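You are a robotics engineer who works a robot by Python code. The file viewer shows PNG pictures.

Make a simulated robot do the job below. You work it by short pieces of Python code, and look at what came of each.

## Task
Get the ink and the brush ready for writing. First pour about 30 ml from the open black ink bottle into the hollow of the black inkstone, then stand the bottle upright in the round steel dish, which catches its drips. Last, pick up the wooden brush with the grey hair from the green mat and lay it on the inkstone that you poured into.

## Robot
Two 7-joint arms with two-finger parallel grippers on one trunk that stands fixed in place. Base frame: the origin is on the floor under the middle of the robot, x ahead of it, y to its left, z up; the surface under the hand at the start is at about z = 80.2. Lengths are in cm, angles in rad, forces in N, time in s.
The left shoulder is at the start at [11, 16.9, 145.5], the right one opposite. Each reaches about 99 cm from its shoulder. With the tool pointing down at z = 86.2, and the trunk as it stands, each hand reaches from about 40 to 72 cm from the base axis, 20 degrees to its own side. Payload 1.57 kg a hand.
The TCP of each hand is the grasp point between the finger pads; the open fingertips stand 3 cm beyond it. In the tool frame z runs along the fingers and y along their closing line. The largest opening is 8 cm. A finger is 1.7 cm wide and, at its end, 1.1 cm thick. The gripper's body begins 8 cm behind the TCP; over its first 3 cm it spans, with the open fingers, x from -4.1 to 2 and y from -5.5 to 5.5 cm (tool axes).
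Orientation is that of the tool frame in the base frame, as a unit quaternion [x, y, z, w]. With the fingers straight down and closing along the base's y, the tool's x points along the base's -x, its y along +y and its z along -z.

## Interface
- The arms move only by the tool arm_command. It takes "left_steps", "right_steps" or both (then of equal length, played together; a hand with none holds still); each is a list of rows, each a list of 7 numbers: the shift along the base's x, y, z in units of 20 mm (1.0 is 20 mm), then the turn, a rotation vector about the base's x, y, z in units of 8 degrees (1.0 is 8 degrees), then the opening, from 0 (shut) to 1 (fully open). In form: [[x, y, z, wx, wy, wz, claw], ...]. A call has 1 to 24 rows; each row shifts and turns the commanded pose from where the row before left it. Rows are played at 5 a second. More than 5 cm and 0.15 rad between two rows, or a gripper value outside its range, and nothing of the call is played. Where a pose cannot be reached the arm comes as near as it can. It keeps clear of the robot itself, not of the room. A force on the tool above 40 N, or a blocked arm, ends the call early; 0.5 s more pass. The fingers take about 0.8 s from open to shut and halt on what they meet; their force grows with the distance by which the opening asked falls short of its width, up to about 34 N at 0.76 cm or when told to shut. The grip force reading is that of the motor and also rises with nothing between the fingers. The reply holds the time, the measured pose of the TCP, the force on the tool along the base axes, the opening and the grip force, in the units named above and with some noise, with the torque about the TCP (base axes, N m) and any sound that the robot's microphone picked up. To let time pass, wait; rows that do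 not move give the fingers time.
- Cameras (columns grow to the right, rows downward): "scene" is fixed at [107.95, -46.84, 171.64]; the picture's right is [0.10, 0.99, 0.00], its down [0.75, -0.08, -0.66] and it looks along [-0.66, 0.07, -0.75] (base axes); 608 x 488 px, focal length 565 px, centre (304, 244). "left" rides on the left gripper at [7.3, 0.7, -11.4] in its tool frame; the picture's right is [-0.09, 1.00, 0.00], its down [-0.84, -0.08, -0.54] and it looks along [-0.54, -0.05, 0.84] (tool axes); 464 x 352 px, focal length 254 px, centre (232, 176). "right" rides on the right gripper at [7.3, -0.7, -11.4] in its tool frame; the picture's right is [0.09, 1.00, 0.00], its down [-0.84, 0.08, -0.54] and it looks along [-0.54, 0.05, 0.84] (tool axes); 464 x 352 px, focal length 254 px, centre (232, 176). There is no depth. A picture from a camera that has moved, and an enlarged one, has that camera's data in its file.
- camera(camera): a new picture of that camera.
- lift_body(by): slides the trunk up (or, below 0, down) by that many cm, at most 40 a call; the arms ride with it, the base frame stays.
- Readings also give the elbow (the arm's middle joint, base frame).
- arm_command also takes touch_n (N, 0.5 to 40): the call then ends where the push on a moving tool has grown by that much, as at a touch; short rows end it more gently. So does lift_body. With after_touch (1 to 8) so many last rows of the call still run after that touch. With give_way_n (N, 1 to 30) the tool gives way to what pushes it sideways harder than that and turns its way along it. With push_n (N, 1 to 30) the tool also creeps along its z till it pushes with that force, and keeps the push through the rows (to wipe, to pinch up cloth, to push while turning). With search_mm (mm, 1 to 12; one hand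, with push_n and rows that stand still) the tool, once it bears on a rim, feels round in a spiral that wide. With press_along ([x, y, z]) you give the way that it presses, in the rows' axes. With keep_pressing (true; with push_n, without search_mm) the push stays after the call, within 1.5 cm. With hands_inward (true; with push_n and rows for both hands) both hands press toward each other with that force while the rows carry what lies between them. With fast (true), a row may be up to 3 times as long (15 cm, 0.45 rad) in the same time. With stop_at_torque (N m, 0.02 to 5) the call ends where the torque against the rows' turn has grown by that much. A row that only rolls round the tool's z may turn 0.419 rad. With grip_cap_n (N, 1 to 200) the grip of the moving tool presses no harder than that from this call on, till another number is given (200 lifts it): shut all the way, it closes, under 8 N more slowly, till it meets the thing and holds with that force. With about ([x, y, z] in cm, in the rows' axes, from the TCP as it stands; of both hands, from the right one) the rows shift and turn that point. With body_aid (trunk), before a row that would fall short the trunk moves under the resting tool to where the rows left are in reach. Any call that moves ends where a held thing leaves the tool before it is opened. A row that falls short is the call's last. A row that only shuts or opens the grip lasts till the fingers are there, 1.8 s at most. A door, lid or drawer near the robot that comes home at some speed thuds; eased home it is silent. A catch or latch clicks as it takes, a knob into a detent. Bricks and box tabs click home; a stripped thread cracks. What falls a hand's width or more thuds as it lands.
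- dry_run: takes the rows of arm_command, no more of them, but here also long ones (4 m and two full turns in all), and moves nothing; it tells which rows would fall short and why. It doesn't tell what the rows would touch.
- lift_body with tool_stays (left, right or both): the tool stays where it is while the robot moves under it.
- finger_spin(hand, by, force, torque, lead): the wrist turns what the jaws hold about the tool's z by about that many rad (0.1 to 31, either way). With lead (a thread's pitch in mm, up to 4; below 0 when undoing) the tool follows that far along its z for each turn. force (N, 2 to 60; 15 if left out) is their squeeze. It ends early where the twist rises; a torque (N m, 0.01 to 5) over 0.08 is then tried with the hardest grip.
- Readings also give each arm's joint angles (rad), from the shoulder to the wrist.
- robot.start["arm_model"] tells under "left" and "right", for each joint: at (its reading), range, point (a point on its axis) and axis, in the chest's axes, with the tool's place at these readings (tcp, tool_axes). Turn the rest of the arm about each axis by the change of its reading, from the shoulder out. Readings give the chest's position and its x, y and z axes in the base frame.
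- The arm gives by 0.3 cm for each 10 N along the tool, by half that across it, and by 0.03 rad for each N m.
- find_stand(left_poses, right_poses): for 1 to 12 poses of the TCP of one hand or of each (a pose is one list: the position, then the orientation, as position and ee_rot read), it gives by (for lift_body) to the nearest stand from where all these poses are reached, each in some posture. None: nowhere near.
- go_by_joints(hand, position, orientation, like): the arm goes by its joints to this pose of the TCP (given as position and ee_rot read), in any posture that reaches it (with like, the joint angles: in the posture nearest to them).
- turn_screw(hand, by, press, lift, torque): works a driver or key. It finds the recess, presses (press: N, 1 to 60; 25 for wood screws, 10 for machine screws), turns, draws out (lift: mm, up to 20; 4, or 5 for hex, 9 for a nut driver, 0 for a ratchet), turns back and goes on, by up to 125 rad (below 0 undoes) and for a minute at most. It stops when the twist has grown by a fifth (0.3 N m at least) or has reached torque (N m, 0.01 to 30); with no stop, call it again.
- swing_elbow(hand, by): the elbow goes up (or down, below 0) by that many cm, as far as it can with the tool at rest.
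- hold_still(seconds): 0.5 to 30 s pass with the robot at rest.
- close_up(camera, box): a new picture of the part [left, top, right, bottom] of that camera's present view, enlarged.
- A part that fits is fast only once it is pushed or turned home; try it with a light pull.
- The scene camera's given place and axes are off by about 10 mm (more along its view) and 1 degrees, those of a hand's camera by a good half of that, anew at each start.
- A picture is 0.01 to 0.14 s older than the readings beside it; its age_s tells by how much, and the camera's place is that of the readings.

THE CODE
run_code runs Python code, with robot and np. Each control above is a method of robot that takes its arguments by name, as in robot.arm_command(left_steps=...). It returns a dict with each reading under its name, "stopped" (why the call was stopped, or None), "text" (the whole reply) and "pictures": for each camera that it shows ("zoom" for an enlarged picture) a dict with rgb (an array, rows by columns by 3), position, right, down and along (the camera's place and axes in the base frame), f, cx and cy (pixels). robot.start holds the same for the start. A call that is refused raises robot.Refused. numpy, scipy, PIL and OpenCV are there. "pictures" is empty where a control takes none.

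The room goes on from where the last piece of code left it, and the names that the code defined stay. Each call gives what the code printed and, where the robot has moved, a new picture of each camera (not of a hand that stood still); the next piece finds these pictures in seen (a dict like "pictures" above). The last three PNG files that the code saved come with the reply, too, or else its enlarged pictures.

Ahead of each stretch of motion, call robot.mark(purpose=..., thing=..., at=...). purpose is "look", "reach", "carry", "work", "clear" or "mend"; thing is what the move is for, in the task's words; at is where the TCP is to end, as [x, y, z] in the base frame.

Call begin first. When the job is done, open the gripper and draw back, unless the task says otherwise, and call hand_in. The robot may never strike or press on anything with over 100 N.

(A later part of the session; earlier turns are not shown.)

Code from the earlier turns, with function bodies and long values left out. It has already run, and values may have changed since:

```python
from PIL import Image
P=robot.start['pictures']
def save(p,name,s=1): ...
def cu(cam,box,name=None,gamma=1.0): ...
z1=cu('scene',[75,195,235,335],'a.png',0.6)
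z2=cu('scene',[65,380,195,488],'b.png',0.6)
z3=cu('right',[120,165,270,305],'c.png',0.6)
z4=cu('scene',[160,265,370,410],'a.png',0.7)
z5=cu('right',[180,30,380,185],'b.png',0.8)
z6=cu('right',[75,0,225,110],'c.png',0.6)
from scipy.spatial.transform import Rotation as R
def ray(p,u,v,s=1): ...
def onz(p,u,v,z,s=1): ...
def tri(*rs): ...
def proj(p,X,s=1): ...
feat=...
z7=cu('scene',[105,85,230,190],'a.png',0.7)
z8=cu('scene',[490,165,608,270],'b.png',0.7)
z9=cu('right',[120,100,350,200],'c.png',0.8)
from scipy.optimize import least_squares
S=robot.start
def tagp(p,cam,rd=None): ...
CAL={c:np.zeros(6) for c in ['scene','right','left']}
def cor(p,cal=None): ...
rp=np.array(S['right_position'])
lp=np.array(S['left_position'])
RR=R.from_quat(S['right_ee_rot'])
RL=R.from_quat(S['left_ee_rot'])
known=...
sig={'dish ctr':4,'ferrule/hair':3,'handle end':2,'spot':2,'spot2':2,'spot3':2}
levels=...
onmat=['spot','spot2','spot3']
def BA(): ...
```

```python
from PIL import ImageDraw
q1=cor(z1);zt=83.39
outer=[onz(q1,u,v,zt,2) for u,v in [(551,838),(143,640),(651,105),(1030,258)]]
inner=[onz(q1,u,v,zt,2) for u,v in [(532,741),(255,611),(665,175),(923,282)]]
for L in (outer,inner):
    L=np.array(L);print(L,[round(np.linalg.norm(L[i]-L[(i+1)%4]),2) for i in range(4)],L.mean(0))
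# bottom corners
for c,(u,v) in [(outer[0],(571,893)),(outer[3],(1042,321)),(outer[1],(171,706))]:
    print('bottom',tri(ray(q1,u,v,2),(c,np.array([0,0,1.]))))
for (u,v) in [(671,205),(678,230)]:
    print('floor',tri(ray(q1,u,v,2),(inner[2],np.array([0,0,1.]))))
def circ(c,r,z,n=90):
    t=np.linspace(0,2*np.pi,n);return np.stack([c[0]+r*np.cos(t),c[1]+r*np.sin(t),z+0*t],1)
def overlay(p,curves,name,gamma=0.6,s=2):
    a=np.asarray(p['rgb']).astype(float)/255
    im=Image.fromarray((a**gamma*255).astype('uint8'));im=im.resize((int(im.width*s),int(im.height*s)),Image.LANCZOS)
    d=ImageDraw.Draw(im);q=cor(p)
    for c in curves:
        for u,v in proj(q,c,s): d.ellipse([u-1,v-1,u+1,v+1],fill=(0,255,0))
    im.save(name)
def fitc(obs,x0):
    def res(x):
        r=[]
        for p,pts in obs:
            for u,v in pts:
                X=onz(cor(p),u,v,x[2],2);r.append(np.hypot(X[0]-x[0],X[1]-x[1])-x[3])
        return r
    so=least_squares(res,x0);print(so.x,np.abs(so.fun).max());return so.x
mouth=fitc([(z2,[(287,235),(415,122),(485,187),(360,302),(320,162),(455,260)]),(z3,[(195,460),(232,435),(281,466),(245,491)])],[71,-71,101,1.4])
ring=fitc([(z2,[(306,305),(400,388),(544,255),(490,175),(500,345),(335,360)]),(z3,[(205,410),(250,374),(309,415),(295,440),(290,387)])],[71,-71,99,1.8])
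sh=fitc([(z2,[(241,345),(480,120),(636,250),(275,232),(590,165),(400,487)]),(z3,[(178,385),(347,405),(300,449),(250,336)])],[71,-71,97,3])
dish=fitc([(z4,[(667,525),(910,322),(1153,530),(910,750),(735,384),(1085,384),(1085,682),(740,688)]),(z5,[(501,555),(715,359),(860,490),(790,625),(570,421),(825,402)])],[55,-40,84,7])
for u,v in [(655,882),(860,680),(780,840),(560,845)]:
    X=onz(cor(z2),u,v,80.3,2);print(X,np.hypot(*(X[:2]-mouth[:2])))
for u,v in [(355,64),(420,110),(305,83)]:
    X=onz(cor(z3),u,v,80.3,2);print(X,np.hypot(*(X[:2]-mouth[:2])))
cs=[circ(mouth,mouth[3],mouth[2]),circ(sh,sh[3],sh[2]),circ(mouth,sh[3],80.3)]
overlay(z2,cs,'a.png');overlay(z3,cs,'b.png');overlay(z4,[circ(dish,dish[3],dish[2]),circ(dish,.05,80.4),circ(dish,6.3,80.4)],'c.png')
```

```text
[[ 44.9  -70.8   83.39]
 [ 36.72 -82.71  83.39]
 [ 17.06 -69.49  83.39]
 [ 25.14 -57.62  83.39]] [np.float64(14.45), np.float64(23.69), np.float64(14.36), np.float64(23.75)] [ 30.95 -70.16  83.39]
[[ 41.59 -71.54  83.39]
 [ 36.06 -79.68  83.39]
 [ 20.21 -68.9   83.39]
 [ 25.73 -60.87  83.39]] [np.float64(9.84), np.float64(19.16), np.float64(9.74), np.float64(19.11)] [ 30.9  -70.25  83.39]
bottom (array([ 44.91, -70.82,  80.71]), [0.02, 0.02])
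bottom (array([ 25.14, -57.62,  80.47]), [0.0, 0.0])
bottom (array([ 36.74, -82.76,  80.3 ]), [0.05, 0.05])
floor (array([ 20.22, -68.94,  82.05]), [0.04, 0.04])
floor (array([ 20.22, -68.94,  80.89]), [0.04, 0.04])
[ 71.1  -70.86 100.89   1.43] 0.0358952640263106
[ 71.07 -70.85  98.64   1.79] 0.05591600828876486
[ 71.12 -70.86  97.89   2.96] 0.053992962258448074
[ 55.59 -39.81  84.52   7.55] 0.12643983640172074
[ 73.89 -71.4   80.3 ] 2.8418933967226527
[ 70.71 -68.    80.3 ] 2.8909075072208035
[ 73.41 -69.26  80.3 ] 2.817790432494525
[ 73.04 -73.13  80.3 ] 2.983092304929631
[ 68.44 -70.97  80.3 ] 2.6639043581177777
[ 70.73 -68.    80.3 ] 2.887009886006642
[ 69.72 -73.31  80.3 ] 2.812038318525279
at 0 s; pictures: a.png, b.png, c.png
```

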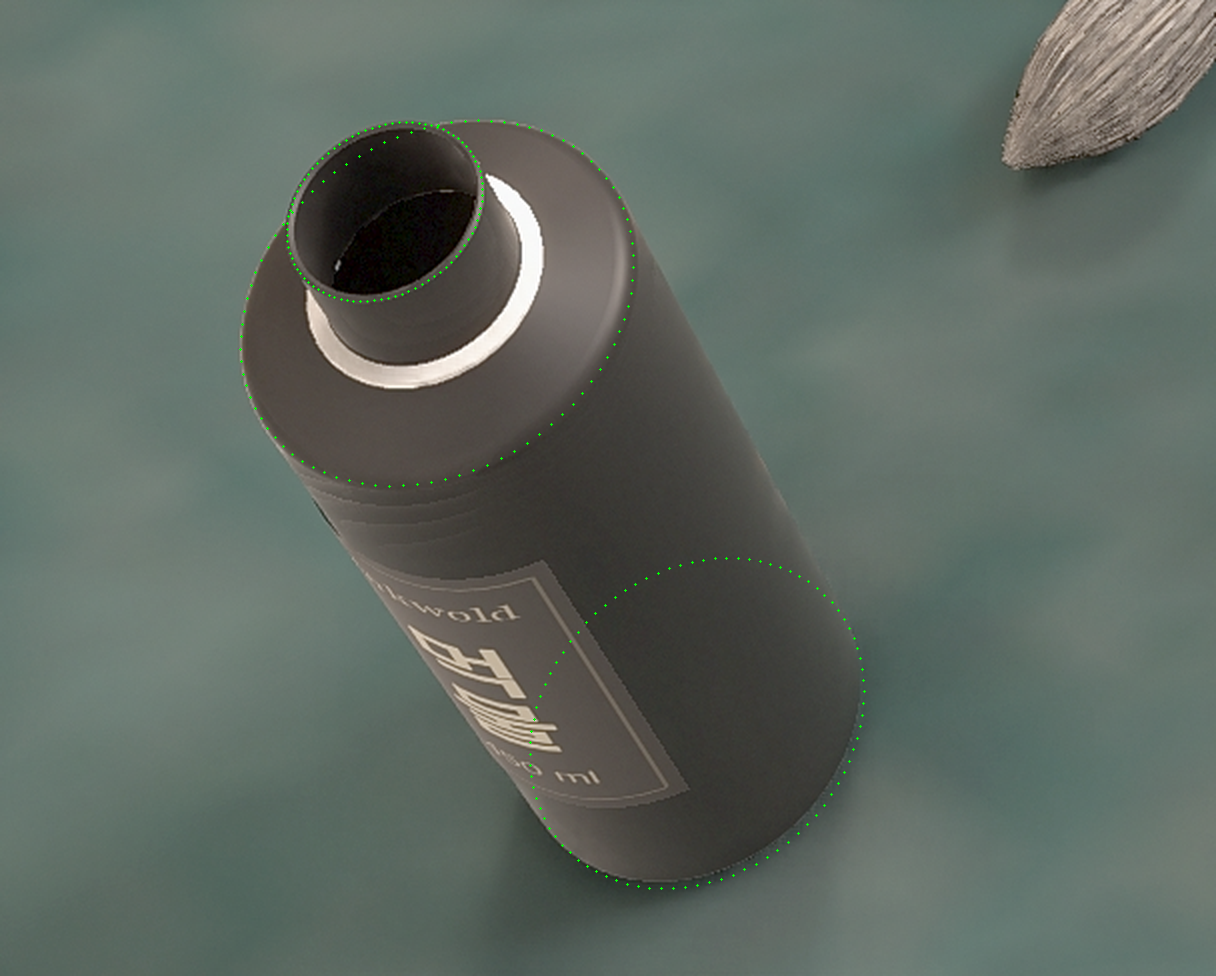

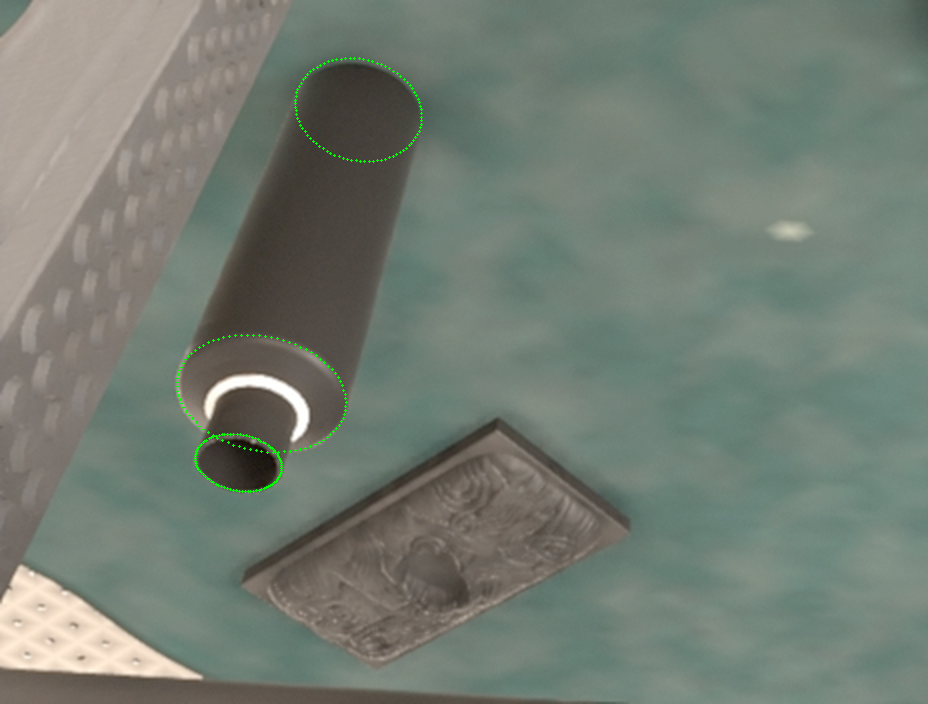

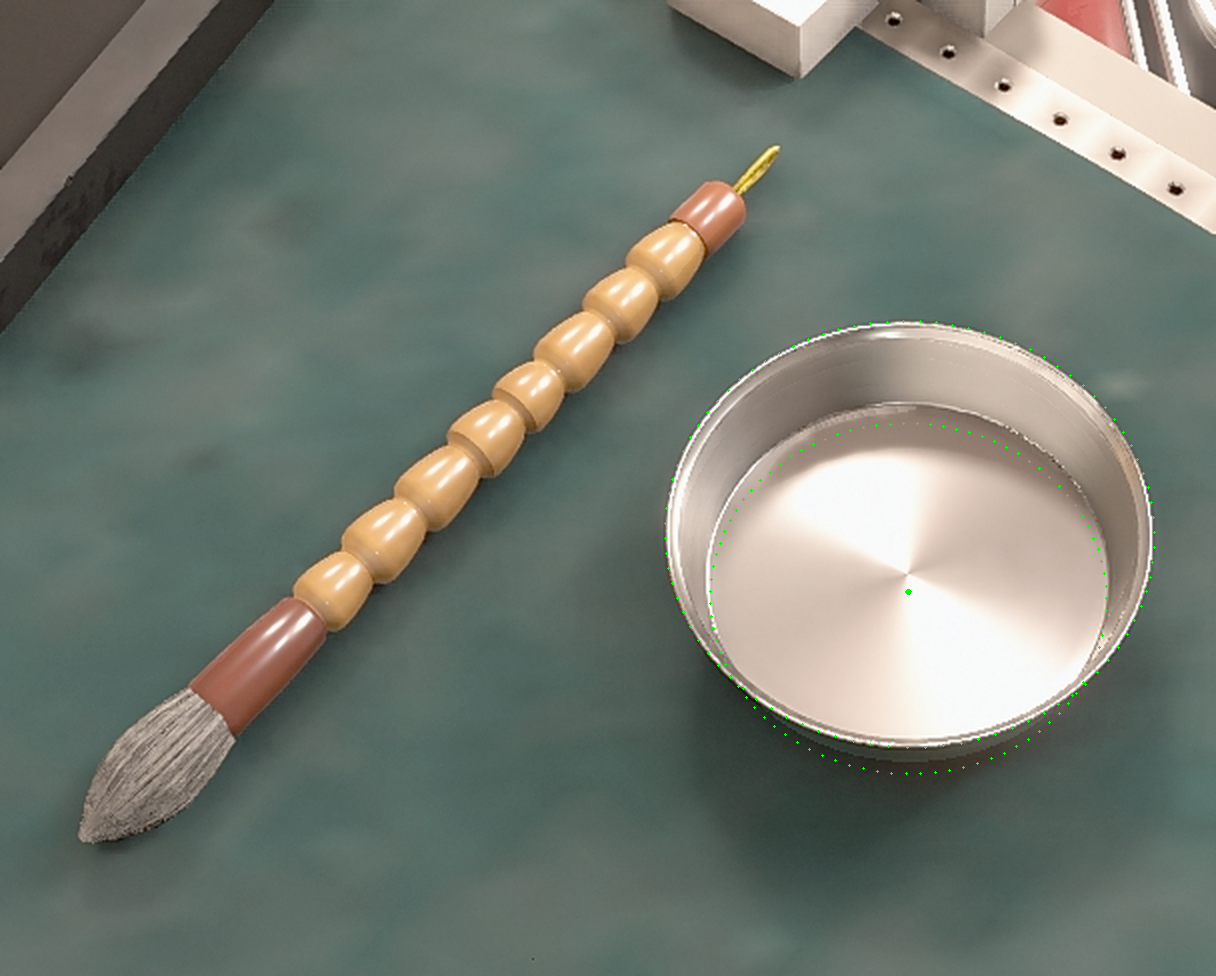

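```python
B0=np.array([71.1,-70.86]);DISH=np.array([55.57,-39.8]);ST=np.array([30.92,-70.2])
def toolR(head,pitch,camtop):
    h=np.radians(head);t=np.radians(pitch)
    z=np.array([np.cos(h)*np.cos(t),np.sin(h)*np.cos(t),-np.sin(t)])
    up=np.array([np.cos(h)*np.sin(t),np.sin(h)*np.sin(t),np.cos(t)])
    x=up if camtop else -up
    return R.from_matrix(np.stack([x,np.cross(z,x),z],1))
AM=S['arm_model']['right']
CH=np.array(S['chest position']);CA=np.array(S['chest axes']).T
def fk(q,dz=0,pts=False):
    Rm=np.eye(3);t=np.zeros(3);out=[]
    for i in range(7):
        a=np.array(AM['axis'][i]);p=np.array(AM['point'][i])
        out.append(Rm@p+t)
        Ri=R.from_rotvec(a*(q[i]-AM['at'][i])).as_matrix()
        t=t+Rm@(p-Ri@p);Rm=Rm@Ri
    X=CH+[0,0,dz]+CA@(Rm@np.array(AM['tcp'])+t)
    Ro=CA@Rm@np.array(AM['tool_axes']).T
    if pts: return np.array([CH+[0,0,dz]+CA@o for o in out]+[X])
    return X,Ro
rng=np.array(AM['range'])
def ik(X,Rt,dz,q0):
    q0=np.clip(q0,rng[:,0]+1e-3,rng[:,1]-1e-3)
    w=np.linalg.norm(AM['axis'],axis=1)
    def res(q):
        x,Ro=fk(q,dz)
        return np.r_[x-X,20*(R.from_matrix(Ro)*Rt.inv()).as_rotvec(),0.1*w*(q-q0)]
    so=least_squares(res,q0,bounds=(rng[:,0],rng[:,1]))
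    return so.x,np.linalg.norm(so.fun[:6])
def pose(X,Rt): return [float(a) for a in np.r_[X,Rt.as_quat()]]
for pitch in (0,15,30):
  for top in (False,True):
    ps=[pose([*B0,91],toolR(-42,pitch,top)),pose([*DISH,92],toolR(-27,pitch,top))]
    r=robot.find_stand(right_poses=ps);print(pitch,top,r['text'])
zz=cu('scene',[85,385,145,433],'a.png',0.45)
zz2=cu('scene',[130,205,225,280],'b.png',0.5)
```

```text
0 False by: -60.0
0 True by: -60.0
15 False by: None
15 True by: None
30 False by: None
30 True by: None
{'position': array([107.95, -46.84, 171.64]), 'right': array([0.1 , 0.99, 0.  ]), 'down': array([ 0.75, -0.08, -0.66]), 'along': array([-0.66,  0.07, -0.75]), 'f': 5725.0, 'cx': 2219.2, 'cy': -1428.0, 'age_s': 0.029, 'rgb': (488, 608, 3)}
{'position': array([107.95, -46.84, 171.64]), 'right': array([0.1 , 0.99, 0.  ]), 'down': array([ 0.75, -0.08, -0.66]), 'along': array([-0.66,  0.07, -0.75]), 'f': 3615.8, 'cx': 1113.6, 'cy': 253.6, 'age_s': 0.029, 'rgb': (488, 608, 3)}
at 0 s; pictures: scene, a.png, b.png
```

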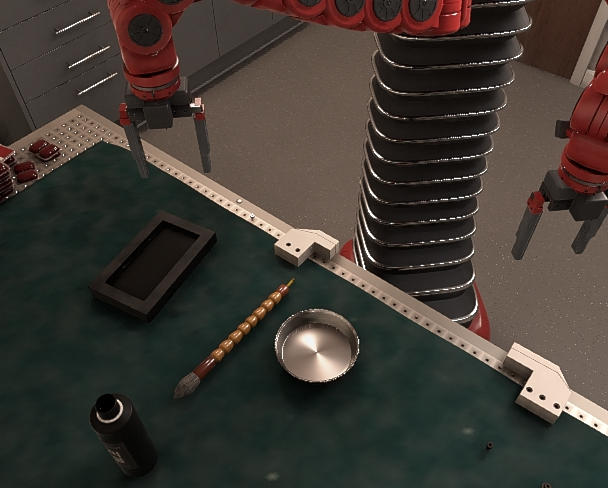

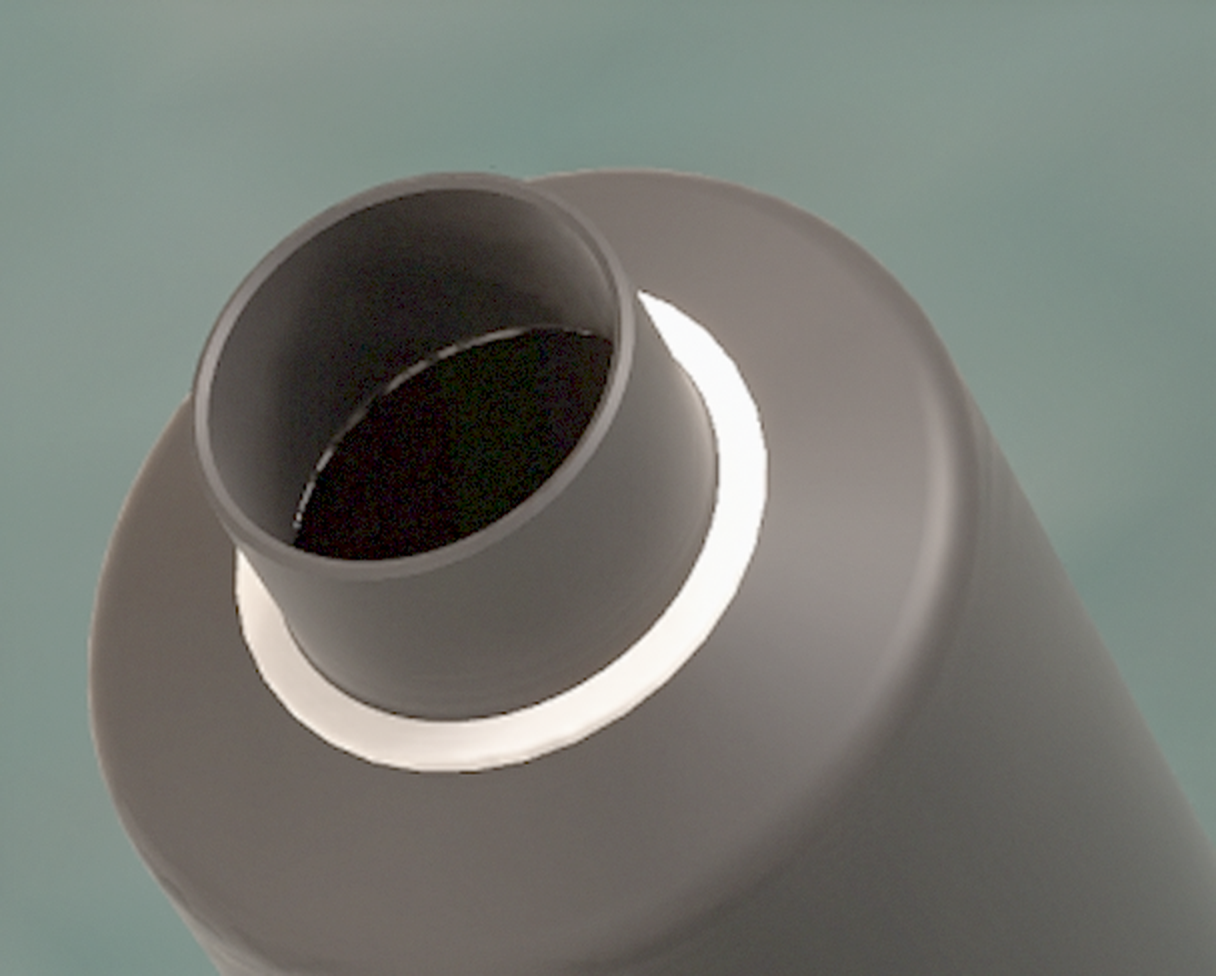

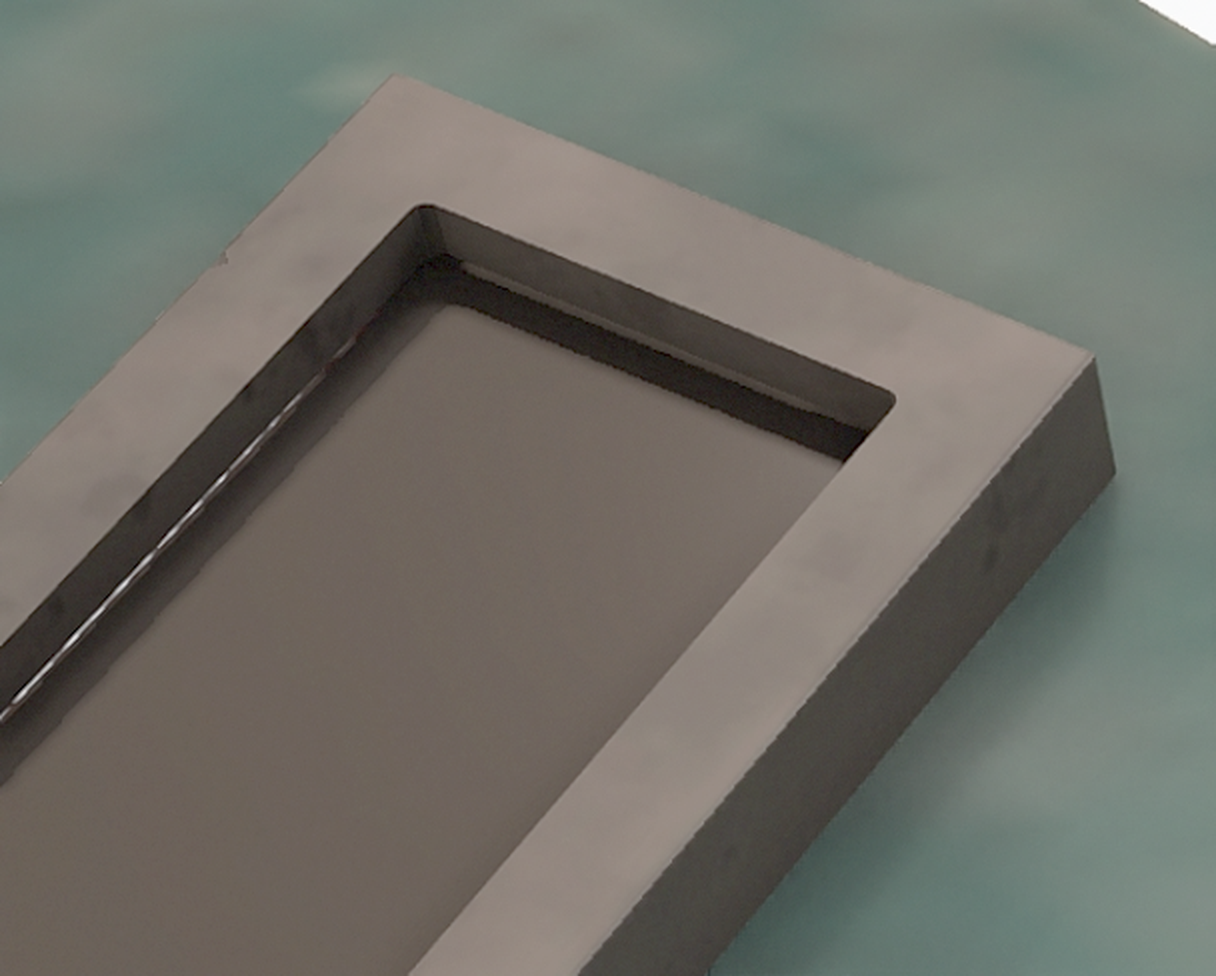

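```python
import time
AX=np.array(AM['axis']);PT=np.array(AM['point']);AT=np.array(AM['at']);W=np.linalg.norm(AX,axis=1);UX=AX/W[:,None]
def K(a): return np.array([[0,-a[2],a[1]],[a[2],0,-a[0]],[-a[1],a[0],0]])
KS=[K(u) for u in UX];K2=[k@k for k in KS];I3=np.eye(3);TA=np.array(AM['tool_axes']).T;TC=np.array(AM['tcp'])
def fkj(q,dz):
    Rm=CA.copy();t=CH+[0,0,dz];ps=np.zeros((7,3));ax=np.zeros((7,3))
    for i in range(7):
        ps[i]=Rm@PT[i]+t;ax[i]=Rm@UX[i]
        an=W[i]*(q[i]-AT[i]);Ri=I3+np.sin(an)*KS[i]+(1-np.cos(an))*K2[i]
        t=t+Rm@(PT[i]-Ri@PT[i]);Rm=Rm@Ri
    X=Rm@TC+t
    J=np.r_[np.cross(ax,X-ps).T,20*ax.T]
    return X,Rm@TA,J,ps
def ik2(X,Rt,dz,q0,n=40,marg=0.03):
    lo=rng[:,0]+marg/W;hi=rng[:,1]-marg/W
    q=np.clip(q0,lo,hi);Rt=Rt.as_matrix()
    for it in range(n):
        x,Ro,J,ps=fkj(q,dz)
        e=np.r_[X-x,20*R.from_matrix(Rt@Ro.T).as_rotvec()];en=np.linalg.norm(e)
        if en<0.02: break
        if en>15: e*=15/en
        free=np.ones(7,bool)
        for k in range(3):
            Jf=J*free;dq=Jf.T@np.linalg.solve(Jf@Jf.T+(1+en)*np.eye(6),e)/W
            bad=((q<=lo+1e-6)&(dq<0))|((q>=hi-1e-6)&(dq>0))
            if not bad.any(): break
            free&=~bad
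        q=np.clip(q+dq,lo,hi)
    return q,en,ps
rs=np.random.RandomState(0)
print(fk(np.zeros(7),pts=True))
seeds=[AT,np.array([.7,.1,0,.1,0,0,0]),np.array([1.3,.3,.5,.4,1.5,.3,0]),np.array([0,.3,-.5,.4,-1.5,.3,0]),np.array([1.3,.3,-.5,.4,-1.5,-.3,0]),np.array([0,.3,.5,.4,1.5,-.3,0])]
def feas(X,Rt,dz):
    for s in seeds:
        q,e,ps=ik2(np.array(X,float),Rt,dz,s,25)
        if e<0.1 and ps[2:5,2].min()>92: return q
t0=time.time()
heads=list(range(-135,76,15));print(heads)
for dz in (-10,-20,-30):
  for pitch in (0,20,40):
    line=f'{dz} p{pitch:2d} '
    for nm,X in (('bottle',[*B0,91]),('dish',[*DISH,92.5])):
        line+=nm+' '+''.join('#' if feas(X,toolR(h,pitch,False),dz) is not None else '.' for h in heads)+'  '
    print(line,round(time.time()-t0))
```

```text
[[ 11.1  -16.9  145.54]
 [ 20.07 -16.89 130.8 ]
 [ 20.06 -20.08 120.25]
 [ 23.32 -20.08  97.58]
 [ 23.33 -20.08  91.82]
 [ 14.02 -20.08  80.82]
 [ 14.02 -20.08  74.82]
 [ 14.03 -20.08  59.32]]
[-135, -120, -105, -90, -75, -60, -45, -30, -15, 0, 15, 30, 45, 60, 75]
-10 p 0 bottle ...............  dish ..###########..   1
-10 p20 bottle ...............  dish .#############.   1
-10 p40 bottle ...............  dish ###############   2
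-20 p 0 bottle ...............  dish .#############.   2
-20 p20 bottle ...............  dish ######....#####   3
-20 p40 bottle ...............  dish #######..######   3
-30 p 0 bottle ......#........  dish .####......####   4
-30 p20 bottle ......##.......  dish ####.#....#.###   5
-30 p40 bottle ...............  dish ###.###..######   5
at 0 s; pictures: none, as the robot has not moved
```

```python
heads=list(range(-110,51,10));print(heads)
for zg in (92,):
 for dz in (-24,-28,-32,-36,-40,-45):
  for pitch in (0,10,20,30,40):
    line=f'{zg} {dz} p{pitch:2d} '
    for nm,X in (('bottle',[*B0,zg]),('dish',[*DISH,zg+1.2]),('pourL',[41,-68,88]),('pourR',[21,-72,88])):
        line+=nm+' '+''.join('#' if feas(X,toolR(h,pitch,False),dz) is not None else '.' for h in heads)+'  '
    print(line)
```

```text
[-110, -100, -90, -80, -70, -60, -50, -40, -30, -20, -10, 0, 10, 20, 30, 40, 50]
92 -24 p 0 bottle .......#.........  dish #######.....#####  pourL #############....  pourR ############.....  
92 -24 p10 bottle ......##.........  dish ######......#####  pourL #############....  pourR ############.....  
92 -24 p20 bottle ......##.........  dish ######......#####  pourL ##############...  pourR ####.########....  
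92 -24 p30 bottle .................  dish ######......#####  pourL ##############...  pourR #############....  
92 -24 p40 bottle .................  dish ########...######  pourL ##############...  pourR #############....  
92 -28 p 0 bottle ......##.........  dish #####........####  pourL #############....  pourR ############.....  
92 -28 p10 bottle ......###........  dish ####.#......#.###  pourL ##############...  pourR ###...######.....  
92 -28 p20 bottle ......###........  dish ###..#......##.##  pourL ##############...  pourR ##.....######....  
92 -28 p30 bottle .................  dish #######....######  pourL ####...#######...  pourR ###.###.#####....  
92 -28 p40 bottle .................  dish ##.#####..#######  pourL ##############...  pourR ##############...  
92 -32 p 0 bottle ......###........  dish ####..........###  pourL #############....  pourR ###...######.....  
92 -32 p10 bottle .....####........  dish ###.............#  pourL #####..#######...  pourR #.......#####....  
92 -32 p20 bottle ......###........  dish ###..#......#...#  pourL ###......#####...  pourR .........####....  
92 -32 p30 bottle .................  dish ##..###....######  pourL #.........####...  pourR .........####....  
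92 -32 p40 bottle .................  dish ##.#####...######  pourL #.........####...  pourR ....##...#####...  
92 -36 p 0 bottle ......###........  dish ..#.............#  pourL ####...#######...  pourR #.......####.....  
92 -36 p10 bottle .....####........  dish ###.............#  pourL ##........####...  pourR .........####....  
92 -36 p20 bottle ......###........  dish ###...#....#.....  pourL #..........###...  pourR .........####....  
92 -36 p30 bottle .................  dish ##....##..##....#  pourL #.........####...  pourR ...........##....  
92 -36 p40 bottle .................  dish ###..##.....##..#  pourL #.........####...  pourR ..........###....  
92 -40 p 0 bottle .......#.........  dish ..#.............#  pourL ###.......###....  pourR .........###.....  
92 -40 p10 bottle .......#.........  dish ..#.............#  pourL #..........##....  pourR .........###.....  
92 -40 p20 bottle .......#.........  dish ###..............  pourL #..........###...  pourR ..........##.....  
92 -40 p30 bottle .................  dish ###..............  pourL #..........###...  pourR ..........###....  
92 -40 p40 bottle .................  dish ####.............  pourL ..........####...  pourR ..........###....  
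92 -45 p 0 bottle .................  dish .................  pourL .................  pourR .................  
92 -45 p10 bottle .................  dish .................  pourL .................  pourR .................  
92 -45 p20 bottle .................  dish .................  pourL .................  pourR .................  
92 -45 p30 bottle .................  dish .................  pourL .................  pourR .................  
92 -45 p40 bottle .................  dish .................  pourL .................  pourR .................
at 0 s; pictures: none, as the robot has not moved
```

```python
U=np.radians(8)
def rows(poses,claw):
    out=[]
    cl=np.broadcast_to(claw,(len(poses)-1,))
    for (p0,r0),(p1,r1),c in zip(poses[:-1],poses[1:],cl):
        out.append([*map(float,(np.array(p1)-p0)/2),*map(float,(r1*r0.inv()).as_rotvec()/U),float(c)])
    return out
def ease(n): 
    t=np.linspace(0,1,n+1);return t*t*(3-2*t)
def seg(a,b,n,e=True):
    rv=(b[1]*a[1].inv()).as_rotvec()
    return [(np.array(a[0])+(np.array(b[0])-a[0])*s,R.from_rotvec(rv*s)*a[1]) for s in (ease(n) if e else np.linspace(0,1,n+1))]
Rg=toolR(-43,15,False);zg=Rg.apply([0,0,1])
G=np.array([*B0,90.8])
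for dz in (26,28,30):
    pre=G-10*zg+[0,0,dz]
    ps=seg((rp,RR),(pre,Rg),18)+seg((pre,Rg),(G+[0,0,dz],Rg),5)[1:]
    r=robot.dry_run(right_steps=rows(ps,1));print(dz,r['text'],[k for k in r])
    q=AT.copy()
    for p_,r_ in ps: q,e,pp=ik2(p_,r_,0,q)
    print(q,e,pp[3])
for up in (6,8,10):
    r=robot.dry_run(left_steps=rows(seg((lp,RL),(lp+[0,0,up],RL),8),1));print(up,r['text'])
q0=cor(P['scene'])
for nm,(u,v,z) in {'corner':(162,210,80),'edge':(1216,820,80),'clamp1':(600,490,83.1),'clamp1b':(678,485,83.1),'red':(95,300,81),'red2':(55,345,81),'clamp2a':(1030,686,83.1),'clamp2b':(1015,710,83.1)}.items():
    print(nm,onz(q0,u,v,z,2))
q0=cor(P['right'])
for nm,(u,v,z) in {'orange':(50,325,81),'cap':(770,605,81),'lid':(505,625,81),'lid2':(380,703,81)}.items():
    print(nm,onz(q0,u,v,z,2.5))
```

```text
26 right hand would fall short: row 4, 5, 6, 7, 8, 9, 10, 11, 12, 13, 14, 15, 16 (row 4: joint 3, 6 at its end (1 is at the shoulder); short by 0.4 cm and 0.035 rad; another posture of the arm reaches the last pose; with body_aid the robot looks for a place from which the rows are in reach) ['stopped', 'text', 'right hand would fall short', 'pictures']
[ 0.57  0.49  0.04  0.04 -0.27 -0.11  0.29] 0.002515399902303263 [ 43.82 -44.13 130.34]
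28 right hand would fall short: row 5, 6, 7, 8, 9, 10, 11, 12, 13, 14, 15, 16 (row 5: joint 3, 6 at its end (1 is at the shoulder); short by 1.2 cm and 0.087 rad; another posture of the arm reaches the last pose; with body_aid the robot looks for a place from which the rows are in reach) ['stopped', 'text', 'right hand would fall short', 'pictures']
[ 0.56  0.47  0.2  -0.03  1.67 -0.07 -1.66] 0.017696640559654767 [ 39.05 -48.59 128.64]
30 right hand would fall short: row 5, 6, 7, 8, 9, 10, 11, 12, 13, 14, 15, 16 (row 5: joint 3, 6 at its end (1 is at the shoulder); short by 1.2 cm and 0.087 rad; another posture of the arm reaches the last pose; with body_aid the robot looks for a place from which the rows are in reach) ['stopped', 'text', 'right hand would fall short', 'pictures']
[ 0.56  0.49  0.2  -0.04  1.6  -0.07 -1.62] 0.017483555476901773 [ 39.07 -48.65 130.83]
6 every row is in reach
8 every row is in reach
10 left hand would fall short: row 6, 7, 8 (row 6: joint 2, 6 at its end (1 is at the shoulder); short by 0.5 cm and 0.0 rad; the last pose is in reach with the trunk moved by 5.0 cm; with body_aid the robot looks for a place from which the rows are in reach)
corner [-30.6 -94.5  80. ]
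edge [71.91  8.49 80.  ]
clamp1 [ 30.75 -40.13  83.1 ]
clamp1b [ 31.07 -31.92  83.1 ]
red [-10.48 -99.68  81.  ]
red2 [  -2.35 -102.98   81.  ]
clamp2a [58.92 -4.08 83.1 ]
clamp2b [61.13 -6.29 83.1 ]
orange [  59.32 -101.63   81.  ]
cap [ 85.33 -35.06  81.  ]
lid [ 91.29 -63.57  81.  ]
lid2 [106.76 -78.45  81.  ]
at 0 s; pictures: scene
```

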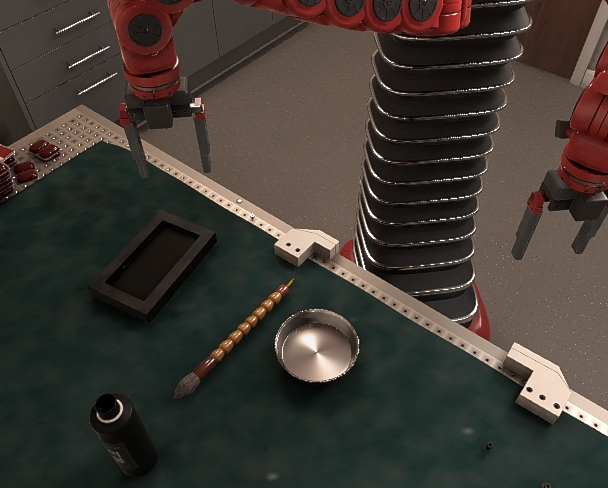

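```python
DZ=-27
qg,e,pp=ik2(G,Rg,DZ,np.array([.7,.49,-.1,.04,0,-.1,0]));print(qg,e,pp)
pre=G-9*zg
qp,e,pp=ik2(pre,Rg,DZ,qg);print(qp,e,pp)
def jpath(qa,qb,dz,n,a,b):
    ps=[]
    for s in ease(n):
        x,Ro=fk(qa+(qb-qa)*s,dz);ps.append((x,R.from_matrix(Ro)))
    ea=np.array(a[0])-ps[0][0];eb=np.array(b[0])-ps[-1][0]
    ra=(a[1]*ps[0][1].inv()).as_rotvec();rb=(b[1]*ps[-1][1].inv()).as_rotvec()
    return [(p+ea*(1-s)+eb*s,R.from_rotvec(ra*(1-s)+rb*s)*r) for (p,r),s in zip(ps,ease(n))]
ps=jpath(AT,qp,0,20,(rp,RR),(pre-[0,0,DZ],Rg))
for p,r in ps[::2]: print(p,r.apply([0,0,1]))
rw=rows(ps,1);print(np.linalg.norm(np.array(rw)[:,3:6],axis=1).max()*U)
print(robot.dry_run(right_steps=rw+rows(seg(ps[-1],(G-[0,0,DZ]+1*zg,Rg),4,False),1))['text'])
```

```text
[ 0.54  0.5   0.09  0.04 -0.09 -0.11  0.11] 0.0017761548181553055 [[ 11.1  -16.9  118.54]
 [ 18.81 -21.48 103.8 ]
 [ 26.22 -29.6  102.97]
 [ 43.46 -44.6  104.5 ]
 [ 47.79 -48.37 104.88]
 [ 55.91 -56.7   96.36]
 [ 60.15 -60.65  94.81]]
[ 0.43  0.6   0.19 -0.18 -0.09  0.07 -0.01] 0.01328973439664931 [[ 11.1  -16.9  118.54]
 [ 19.25 -20.64 103.8 ]
 [ 27.22 -27.82 106.34]
 [ 41.67 -43.55 114.61]
 [ 45.42 -47.03 112.  ]
 [ 49.54 -50.77  98.69]
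 [ 53.78 -54.73  97.15]]
[ 42.27 -59.61 118.72] [-0.  0. -1.]
[ 43.01 -60.49 118.44] [ 0.01 -0.04 -1.  ]
[ 45.16 -62.7  117.79] [ 0.04 -0.15 -0.99]
[ 48.54 -65.38 117.17] [ 0.11 -0.29 -0.95]
[ 52.76 -67.61 116.85] [ 0.21 -0.43 -0.88]
[ 57.08 -68.73 116.96] [ 0.35 -0.54 -0.77]
[ 60.7  -68.62 117.47] [ 0.48 -0.61 -0.63]
[ 63.11 -67.64 118.27] [ 0.58 -0.65 -0.49]
[ 64.3  -66.38 119.14] [ 0.65 -0.66 -0.37]
[ 64.69 -65.34 119.85] [ 0.69 -0.66 -0.29]
[ 64.74 -64.93 120.13] [ 0.71 -0.66 -0.26]
0.12282710232898855
every row is in reach
at 0 s; pictures: scene
```

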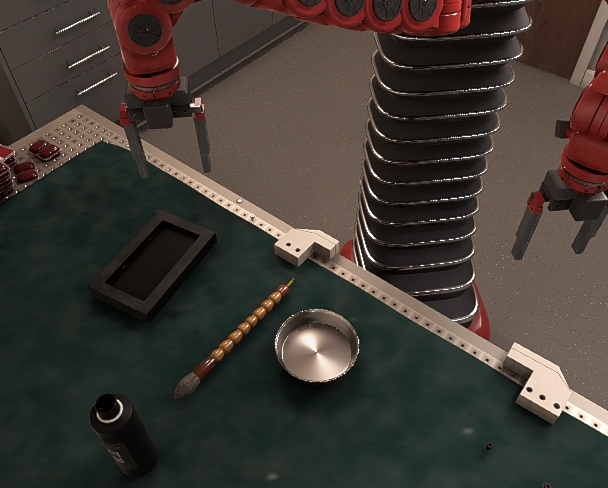

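```python
bt=Rg.inv().apply([0,0,1.]);HM=100.89-G[2];HB=G[2]-80.3;boff=np.zeros(3)
def pourR(h,phi): return toolR(h,15,False)*R.from_rotvec([0,0,-np.radians(phi)])
def lipoff(Rt):
    b=Rt.apply(bt);d=np.array([0,0,-1.])+b*b[2];d/=max(np.linalg.norm(d),1e-9)
    return Rt.apply(boff)+b*HM+1.43*d
def tilt(Rt): return np.degrees(np.arccos(Rt.apply(bt)[2]))
for h in (-45,-55,-65):
  for dz in (-10,-15,-20):
    q=np.array([1.,.4,0,.3,0,.3,0])
    out=[]
    for phi,zl in ((60,93),(75,89),(90,87.5)):
        Rt=pourR(h,phi);X=np.array([*ST,zl])-lipoff(Rt)
        q,e,pp=ik2(X,Rt,dz,q);b=Rt.apply(bt)
        if phi==75: print(h,dz,phi,round(tilt(Rt),1),round(np.degrees(np.arctan2(b[1],b[0]))),X,q,round(e,2),pp[3],pp[5])
for h in (-27,-43,-55,-70):
  for dz in (-5,-10,-13,-15):
    q,e,pp=ik2(np.array([*DISH,92.]),toolR(h,15,False),dz,np.array([.2,.4,0,.3,0,.4,0]));
    q2,e2,pp2=ik2(np.array([*DISH,98.]),toolR(h,15,False),dz,q);print(h,dz,q,round(e,2),pp[3],pp[5],q2,round(e2,2))
```

```text
-45 -10 75 72.0 56 [ 25.34 -78.55  87.25] [ 0.82  0.13  0.33  0.2  -1.07  0.16  0.25] 0.0 [ 14.58 -45.32  95.75] [ 10.66 -63.86  92.82]
-45 -15 75 72.0 56 [ 25.34 -78.55  87.25] [ 0.73  0.1   0.42  0.24 -1.1   0.13  0.52] 0.0 [ 12.26 -44.77  92.11] [ 10.66 -63.86  92.82]
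-45 -20 75 72.0 56 [ 25.34 -78.55  87.25] [ 0.68  0.07  0.5   0.26 -1.13  0.13  0.74] 0.0 [ 10.42 -45.    89.39] [ 10.66 -63.86  92.82]
-55 -10 75 72.0 46 [ 23.98 -77.45  87.25] [ 0.66  0.03  0.4   0.27 -0.97  0.02  0.47] 0.0 [ 11.08 -41.41  94.93] [ 12.06 -60.44  92.82]
-55 -15 75 72.0 46 [ 23.98 -77.45  87.25] [ 0.56 -0.02  0.51  0.29 -0.98 -0.01  0.76] 0.0 [  8.27 -41.65  93.19] [ 12.06 -60.44  92.82]
-55 -20 75 72.0 46 [ 23.98 -77.45  87.25] [ 0.58 -0.03  0.56  0.29 -1.25 -0.    1.14] 0.0 [  6.59 -42.24  90.26] [ 12.07 -60.44  92.82]
-65 -10 75 72.0 36 [ 22.82 -76.13  87.25] [ 0.47 -0.07  0.49  0.33 -0.68 -0.14  0.54] 0.0 [  7.73 -39.78  97.3 ] [ 14.05 -57.31  92.82]
-65 -15 75 72.0 36 [ 22.82 -76.13  87.25] [ 0.69 -0.04  0.6   0.45 -0.02 -0.23 -0.  ] 0.01 [  3.27 -41.97  96.85] [ 14.05 -57.31  92.82]
-65 -20 75 72.0 36 [ 22.82 -76.13  87.25] [ 0.91  0.04  0.61  0.52  0.37 -0.3  -0.35] 0.01 [  0.77 -43.49  93.18] [ 14.05 -57.31  92.81]
-27 -5 [ 0.45 -0.02 -0.09  0.6  -0.06 -0.34 -0.14] 0.01 [ 21.15 -20.78  92.84] [ 37.06 -30.37  97.57] [ 0.65 -0.01 -0.31  0.64 -0.   -0.43 -0.65] 0.01
-27 -10 [ 0.57 -0.   -0.23  0.64 -0.03 -0.42 -0.46] 0.01 [ 24.91 -17.69  89.88] [ 37.07 -30.38  97.55] [ 0.82 -0.03 -0.61  0.64 -0.04 -0.45 -1.27] 0.22
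-27 -13 [ 0.75 -0.02 -0.45  0.64 -0.   -0.44 -0.94] 0.0 [ 29.02 -13.57  93.04] [ 37.07 -30.37  97.56] [ 0.83 -0.03 -0.61  0.64  0.01 -0.46 -1.28] 1.92
-27 -15 [ 0.81 -0.03 -0.58  0.64 -0.03 -0.45 -1.2 ] 0.0 [ 30.97 -12.28  95.8 ] [ 37.07 -30.37  97.56] [ 0.84 -0.02 -0.61  0.64  0.03 -0.46 -1.28] 3.01
-43 -5 [ 0.78 -0.06 -0.47  0.52 -0.1  -0.2  -0.85] 0.0 [ 27.48 -12.01 101.52] [ 40.38 -25.64  97.56] [ 0.72 -0.05 -0.58  0.58 -0.18 -0.26 -1.02] 0.0
-43 -10 [ 0.7  -0.04 -0.55  0.58 -0.22 -0.25 -0.92] 0.0 [ 29.35 -10.08  99.54] [ 40.38 -25.64  97.56] [ 0.55  0.02 -0.61  0.64 -0.45 -0.32 -0.95] 0.33
-43 -13 [ 0.64 -0.02 -0.6   0.61 -0.3  -0.28 -0.98] 0.0 [30.64 -9.17 98.72] [ 40.38 -25.64  97.56] [ 0.5   0.06 -0.61  0.64 -0.6  -0.31 -0.88] 1.99
-43 -15 [ 0.58  0.01 -0.61  0.63 -0.41 -0.31 -0.96] 0.01 [31.63 -8.58 97.68] [ 40.37 -25.64  97.56] [ 0.39  0.13 -0.61  0.64 -0.96 -0.32 -0.72] 2.82
-55 -5 [ 0.98 -0.09 -0.54  0.42  0.13 -0.04 -1.22] 0.0 [ 28.74 -12.98 104.54] [ 43.65 -22.79  97.57] [ 0.97 -0.12 -0.61  0.45  0.49 -0.08 -1.7 ] 0.01
-55 -10 [ 0.95 -0.11 -0.61  0.46  0.31 -0.08 -1.52] 0.01 [ 29.3  -11.11 102.56] [ 43.66 -22.79  97.56] [ 0.94 -0.12 -0.61  0.42  1.2  -0.03 -2.42] 0.0
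-55 -13 [ 0.98 -0.13 -0.61  0.43  0.81 -0.07 -2.03] 0.0 [ 28.86 -10.8   99.78] [ 43.66 -22.79  97.56] [ 0.85 -0.09 -0.61  0.42  1.47  0.01 -2.67] 0.0
-55 -15 [ 0.96 -0.13 -0.61  0.42  1.08 -0.05 -2.3 ] 0.01 [ 28.86 -10.6   97.73] [ 43.66 -22.79  97.56] [ 0.8  -0.06 -0.61  0.42  1.58  0.04 -2.78] 0.01
-70 -5 [ 1.03 -0.02 -0.49  0.28  0.53  0.18 -1.42] 0.02 [ 30.05 -18.09 102.49] [ 48.45 -20.29  97.57] [ 0.98 -0.07 -0.6   0.36  0.44  0.12 -1.58] 0.0
-70 -10 [ 1.   -0.07 -0.59  0.35  0.4   0.12 -1.52] 0.0 [ 30.63 -14.4  101.41] [ 48.46 -20.29  97.57] [ 0.86 -0.05 -0.61  0.4   0.75  0.11 -1.9 ] 0.0
-70 -13 [ 0.93 -0.07 -0.61  0.38  0.53  0.11 -1.69] 0.0 [ 30.82 -13.01  99.31] [ 48.47 -20.29  97.57] [ 0.81 -0.03 -0.61  0.41  0.93  0.13 -2.09] 0.0
-70 -15 [ 0.89 -0.06 -0.61  0.4   0.68  0.11 -1.83] 0.0 [ 30.95 -12.5   97.29] [ 48.47 -20.29  97.57] [ 0.77 -0.01 -0.61  0.42  1.03  0.15 -2.21] 0.0
at 0 s; pictures: none, as the robot has not moved
```

```python
BOXA=[130,205,225,280];BOXB=[90,235,185,310]
def snap(box,cam='scene',n=1):
    acc=[]
    for i in range(n):
        r=robot.close_up(camera=cam,box=box);p=r['pictures']['zoom'];acc.append(np.asarray(p['rgb']).astype(float))
    p=dict(p);p['rgb']=np.mean(acc,0);p['cam']=cam;return p
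refA=snap(BOXA,n=4);refB=snap(BOXB,n=4)
def show(r,keys=('t','right_position','right_ee_rot','right_force','right_ft_torque','right_opening','right_gripper_force','right_joint angles','right_elbow','left_position','chest position','stopped')):
    print({k:r.get(k) for k in keys})
robot.mark(purpose='reach',thing='open black ink bottle',at=[float(a) for a in G])
r=robot.arm_command(right_steps=rw,left_steps=rows(seg((lp,RL),(lp+[0,0,7],RL),20),1))
print(r['text'])
```

```text
t: 5.4
left_position: [58.85, -6.51, 119.15]
left_ee_rot: [0.0, 1.0, 0.001, -0.001]
left_force: [0.4, 0.0, -0.2]
left_ft_torque: [-0.04, 0.0, 0.0]
left_opening: 8.0
left_gripper_force: 0.0
left_joint angles: [0.456, 0.635, -0.564, 0.099, 0.349, -0.696, 0.827]
left_elbow: [45.81, 7.92, 140.72]
right_position: [64.55, -64.7, 120.18]
right_ee_rot: [0.293, 0.738, -0.224, 0.566]
right_force: [-0.2, 0.0, -0.4]
right_ft_torque: [-0.01, 0.0, -0.01]
right_opening: 8.02
right_gripper_force: 0.0
right_joint angles: [0.265, 0.234, 0.483, 0.363, 0.456, -0.319, 0.365]
right_elbow: [31.36, -40.77, 117.23]
left joints allow a turn about the tool's z of: [3.665, -2.094]
right joints allow a turn about the tool's z of: [3.142, -3.316]
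trunk travel left (down, up): [-76.9, 12.1]
chest position: [0.47, -0.11, 137.0]
chest axes: [[1.0, 0.0, -0.0028], [0.0, 1.0, 0.0011], [0.0028, -0.0011, 1.0]]
at 5 s; pictures: scene, right, left, 034_zoom.png, 035_zoom.png, 036_zoom.png
```

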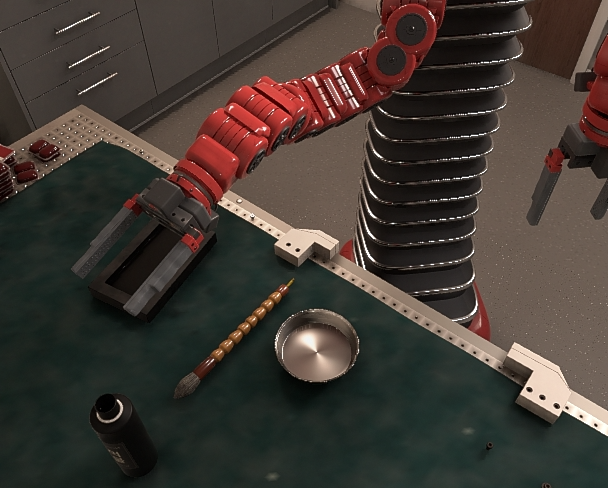

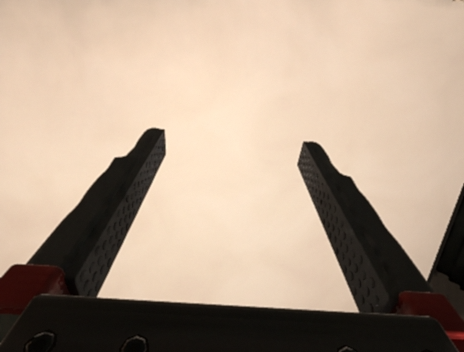

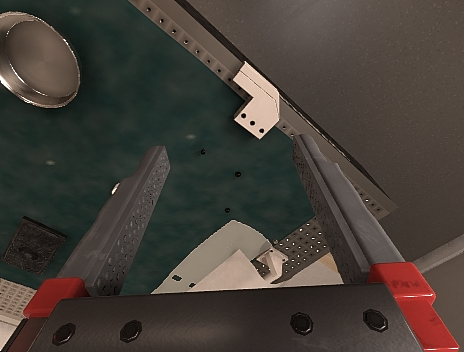

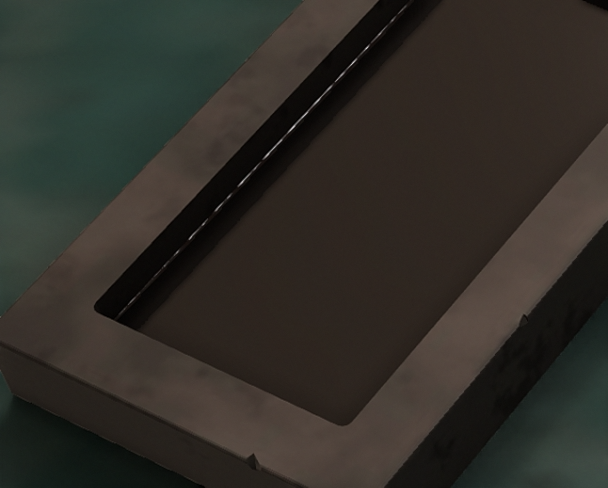

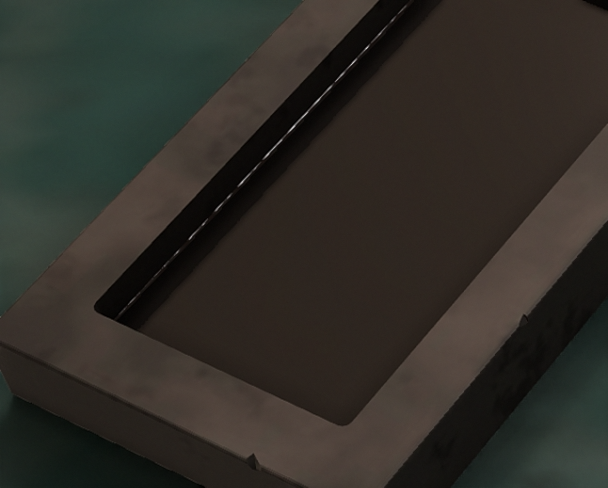

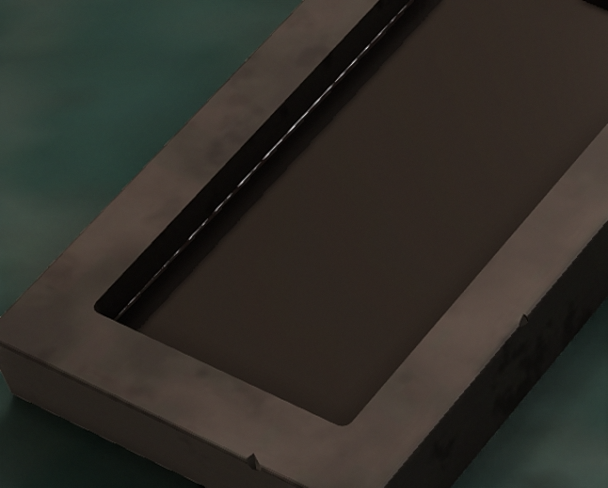

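```python
qn=np.array(r['right_joint angles']);print(fk(qn,0,True))
X0=np.array(r['right_position']);R0=R.from_quat(r['right_ee_rot'])
def nullscan(q,X0,R0,dz,n=40,st=0.12,every=3):
    for sgn in (1,-1):
        qq=q.copy();last=None
        for i in range(n):
            x,Ro,J,pp=fkj(qq,dz);v=np.linalg.svd(J)[2][-1]
            if last is None: v*=sgn
            elif v@last<0: v=-v
            last=v;q2=qq+st*v/W
            if (q2<rng[:,0]).any() or (q2>rng[:,1]).any(): print(sgn,'limit',qq,pp[3]);break
            qq,e,pp=ik2(X0,R0,dz,q2,marg=0)
            if i%every==0: print(sgn,qq,pp[3],pp[4])
nullscan(qn,X0,R0,0)
```

```text
[[ 11.1  -16.9  145.54]
 [ 19.75 -19.24 130.8 ]
 [ 25.49 -24.1  122.74]
 [ 31.05 -44.93 115.  ]
 [ 35.36 -46.67 118.4 ]
 [ 46.73 -55.52 118.07]
 [ 50.97 -59.48 116.52]
 [ 61.92 -69.68 112.51]]
1 [ 0.06  0.24  0.63  0.39  0.53 -0.39  0.53] [ 32.79 -42.94 119.92] [ 37.07 -43.31 123.74]
1 limit [ 0.06  0.24  0.63  0.39  0.53 -0.39  0.53] [ 32.79 -42.94 119.92]
-1 [ 0.17  0.26  0.54  0.42  0.44 -0.43  0.5 ] [ 33.14 -44.05 117.94] [ 37.02 -44.05 122.19]
-1 [ 0.29  0.27  0.42  0.46  0.32 -0.47  0.43] [ 34.19 -44.66 115.68] [ 37.44 -44.49 120.42]
-1 [ 0.41  0.29  0.29  0.48  0.19 -0.5   0.31] [ 35.71 -44.34 113.85] [ 38.27 -44.32 119.  ]
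-1 [ 0.52  0.29  0.15  0.49  0.04 -0.51  0.18] [ 37.37 -43.21 112.75] [ 39.29 -43.59 118.15]
-1 [ 0.63  0.3   0.01  0.49 -0.1  -0.51  0.05] [ 38.82 -41.53 112.53] [ 40.23 -42.51 118.02]
-1 [ 0.74  0.3  -0.13  0.48 -0.25 -0.5  -0.08] [ 39.73 -39.68 113.24] [ 40.85 -41.34 118.63]
-1 [ 0.86  0.3  -0.26  0.45 -0.38 -0.47 -0.17] [ 39.85 -38.05 114.74] [ 40.96 -40.4  119.87]
-1 [ 0.99  0.3  -0.38  0.42 -0.5  -0.42 -0.21] [ 39.13 -37.01 116.79] [ 40.55 -39.92 121.55]
-1 [ 1.12  0.3  -0.48  0.37 -0.61 -0.38 -0.18] [ 37.8  -36.79 119.06] [ 39.83 -39.98 123.39]
-1 [ 1.24  0.31 -0.56  0.31 -0.72 -0.34 -0.07] [ 36.29 -37.27 121.23] [ 39.13 -40.4  125.13]
-1 [ 1.32  0.33 -0.6   0.25 -0.83 -0.3   0.11] [ 35.03 -38.07 123.18] [ 38.72 -40.86 126.61]
-1 [ 1.37  0.35 -0.62  0.19 -0.93 -0.28  0.33] [ 34.19 -38.86 124.95] [ 38.63 -41.14 127.81]
-1 limit [ 1.38  0.36 -0.63  0.17 -0.97 -0.27  0.41] [ 34.01 -39.08 125.51]
at 5 s; pictures: none, as the robot has not moved
```

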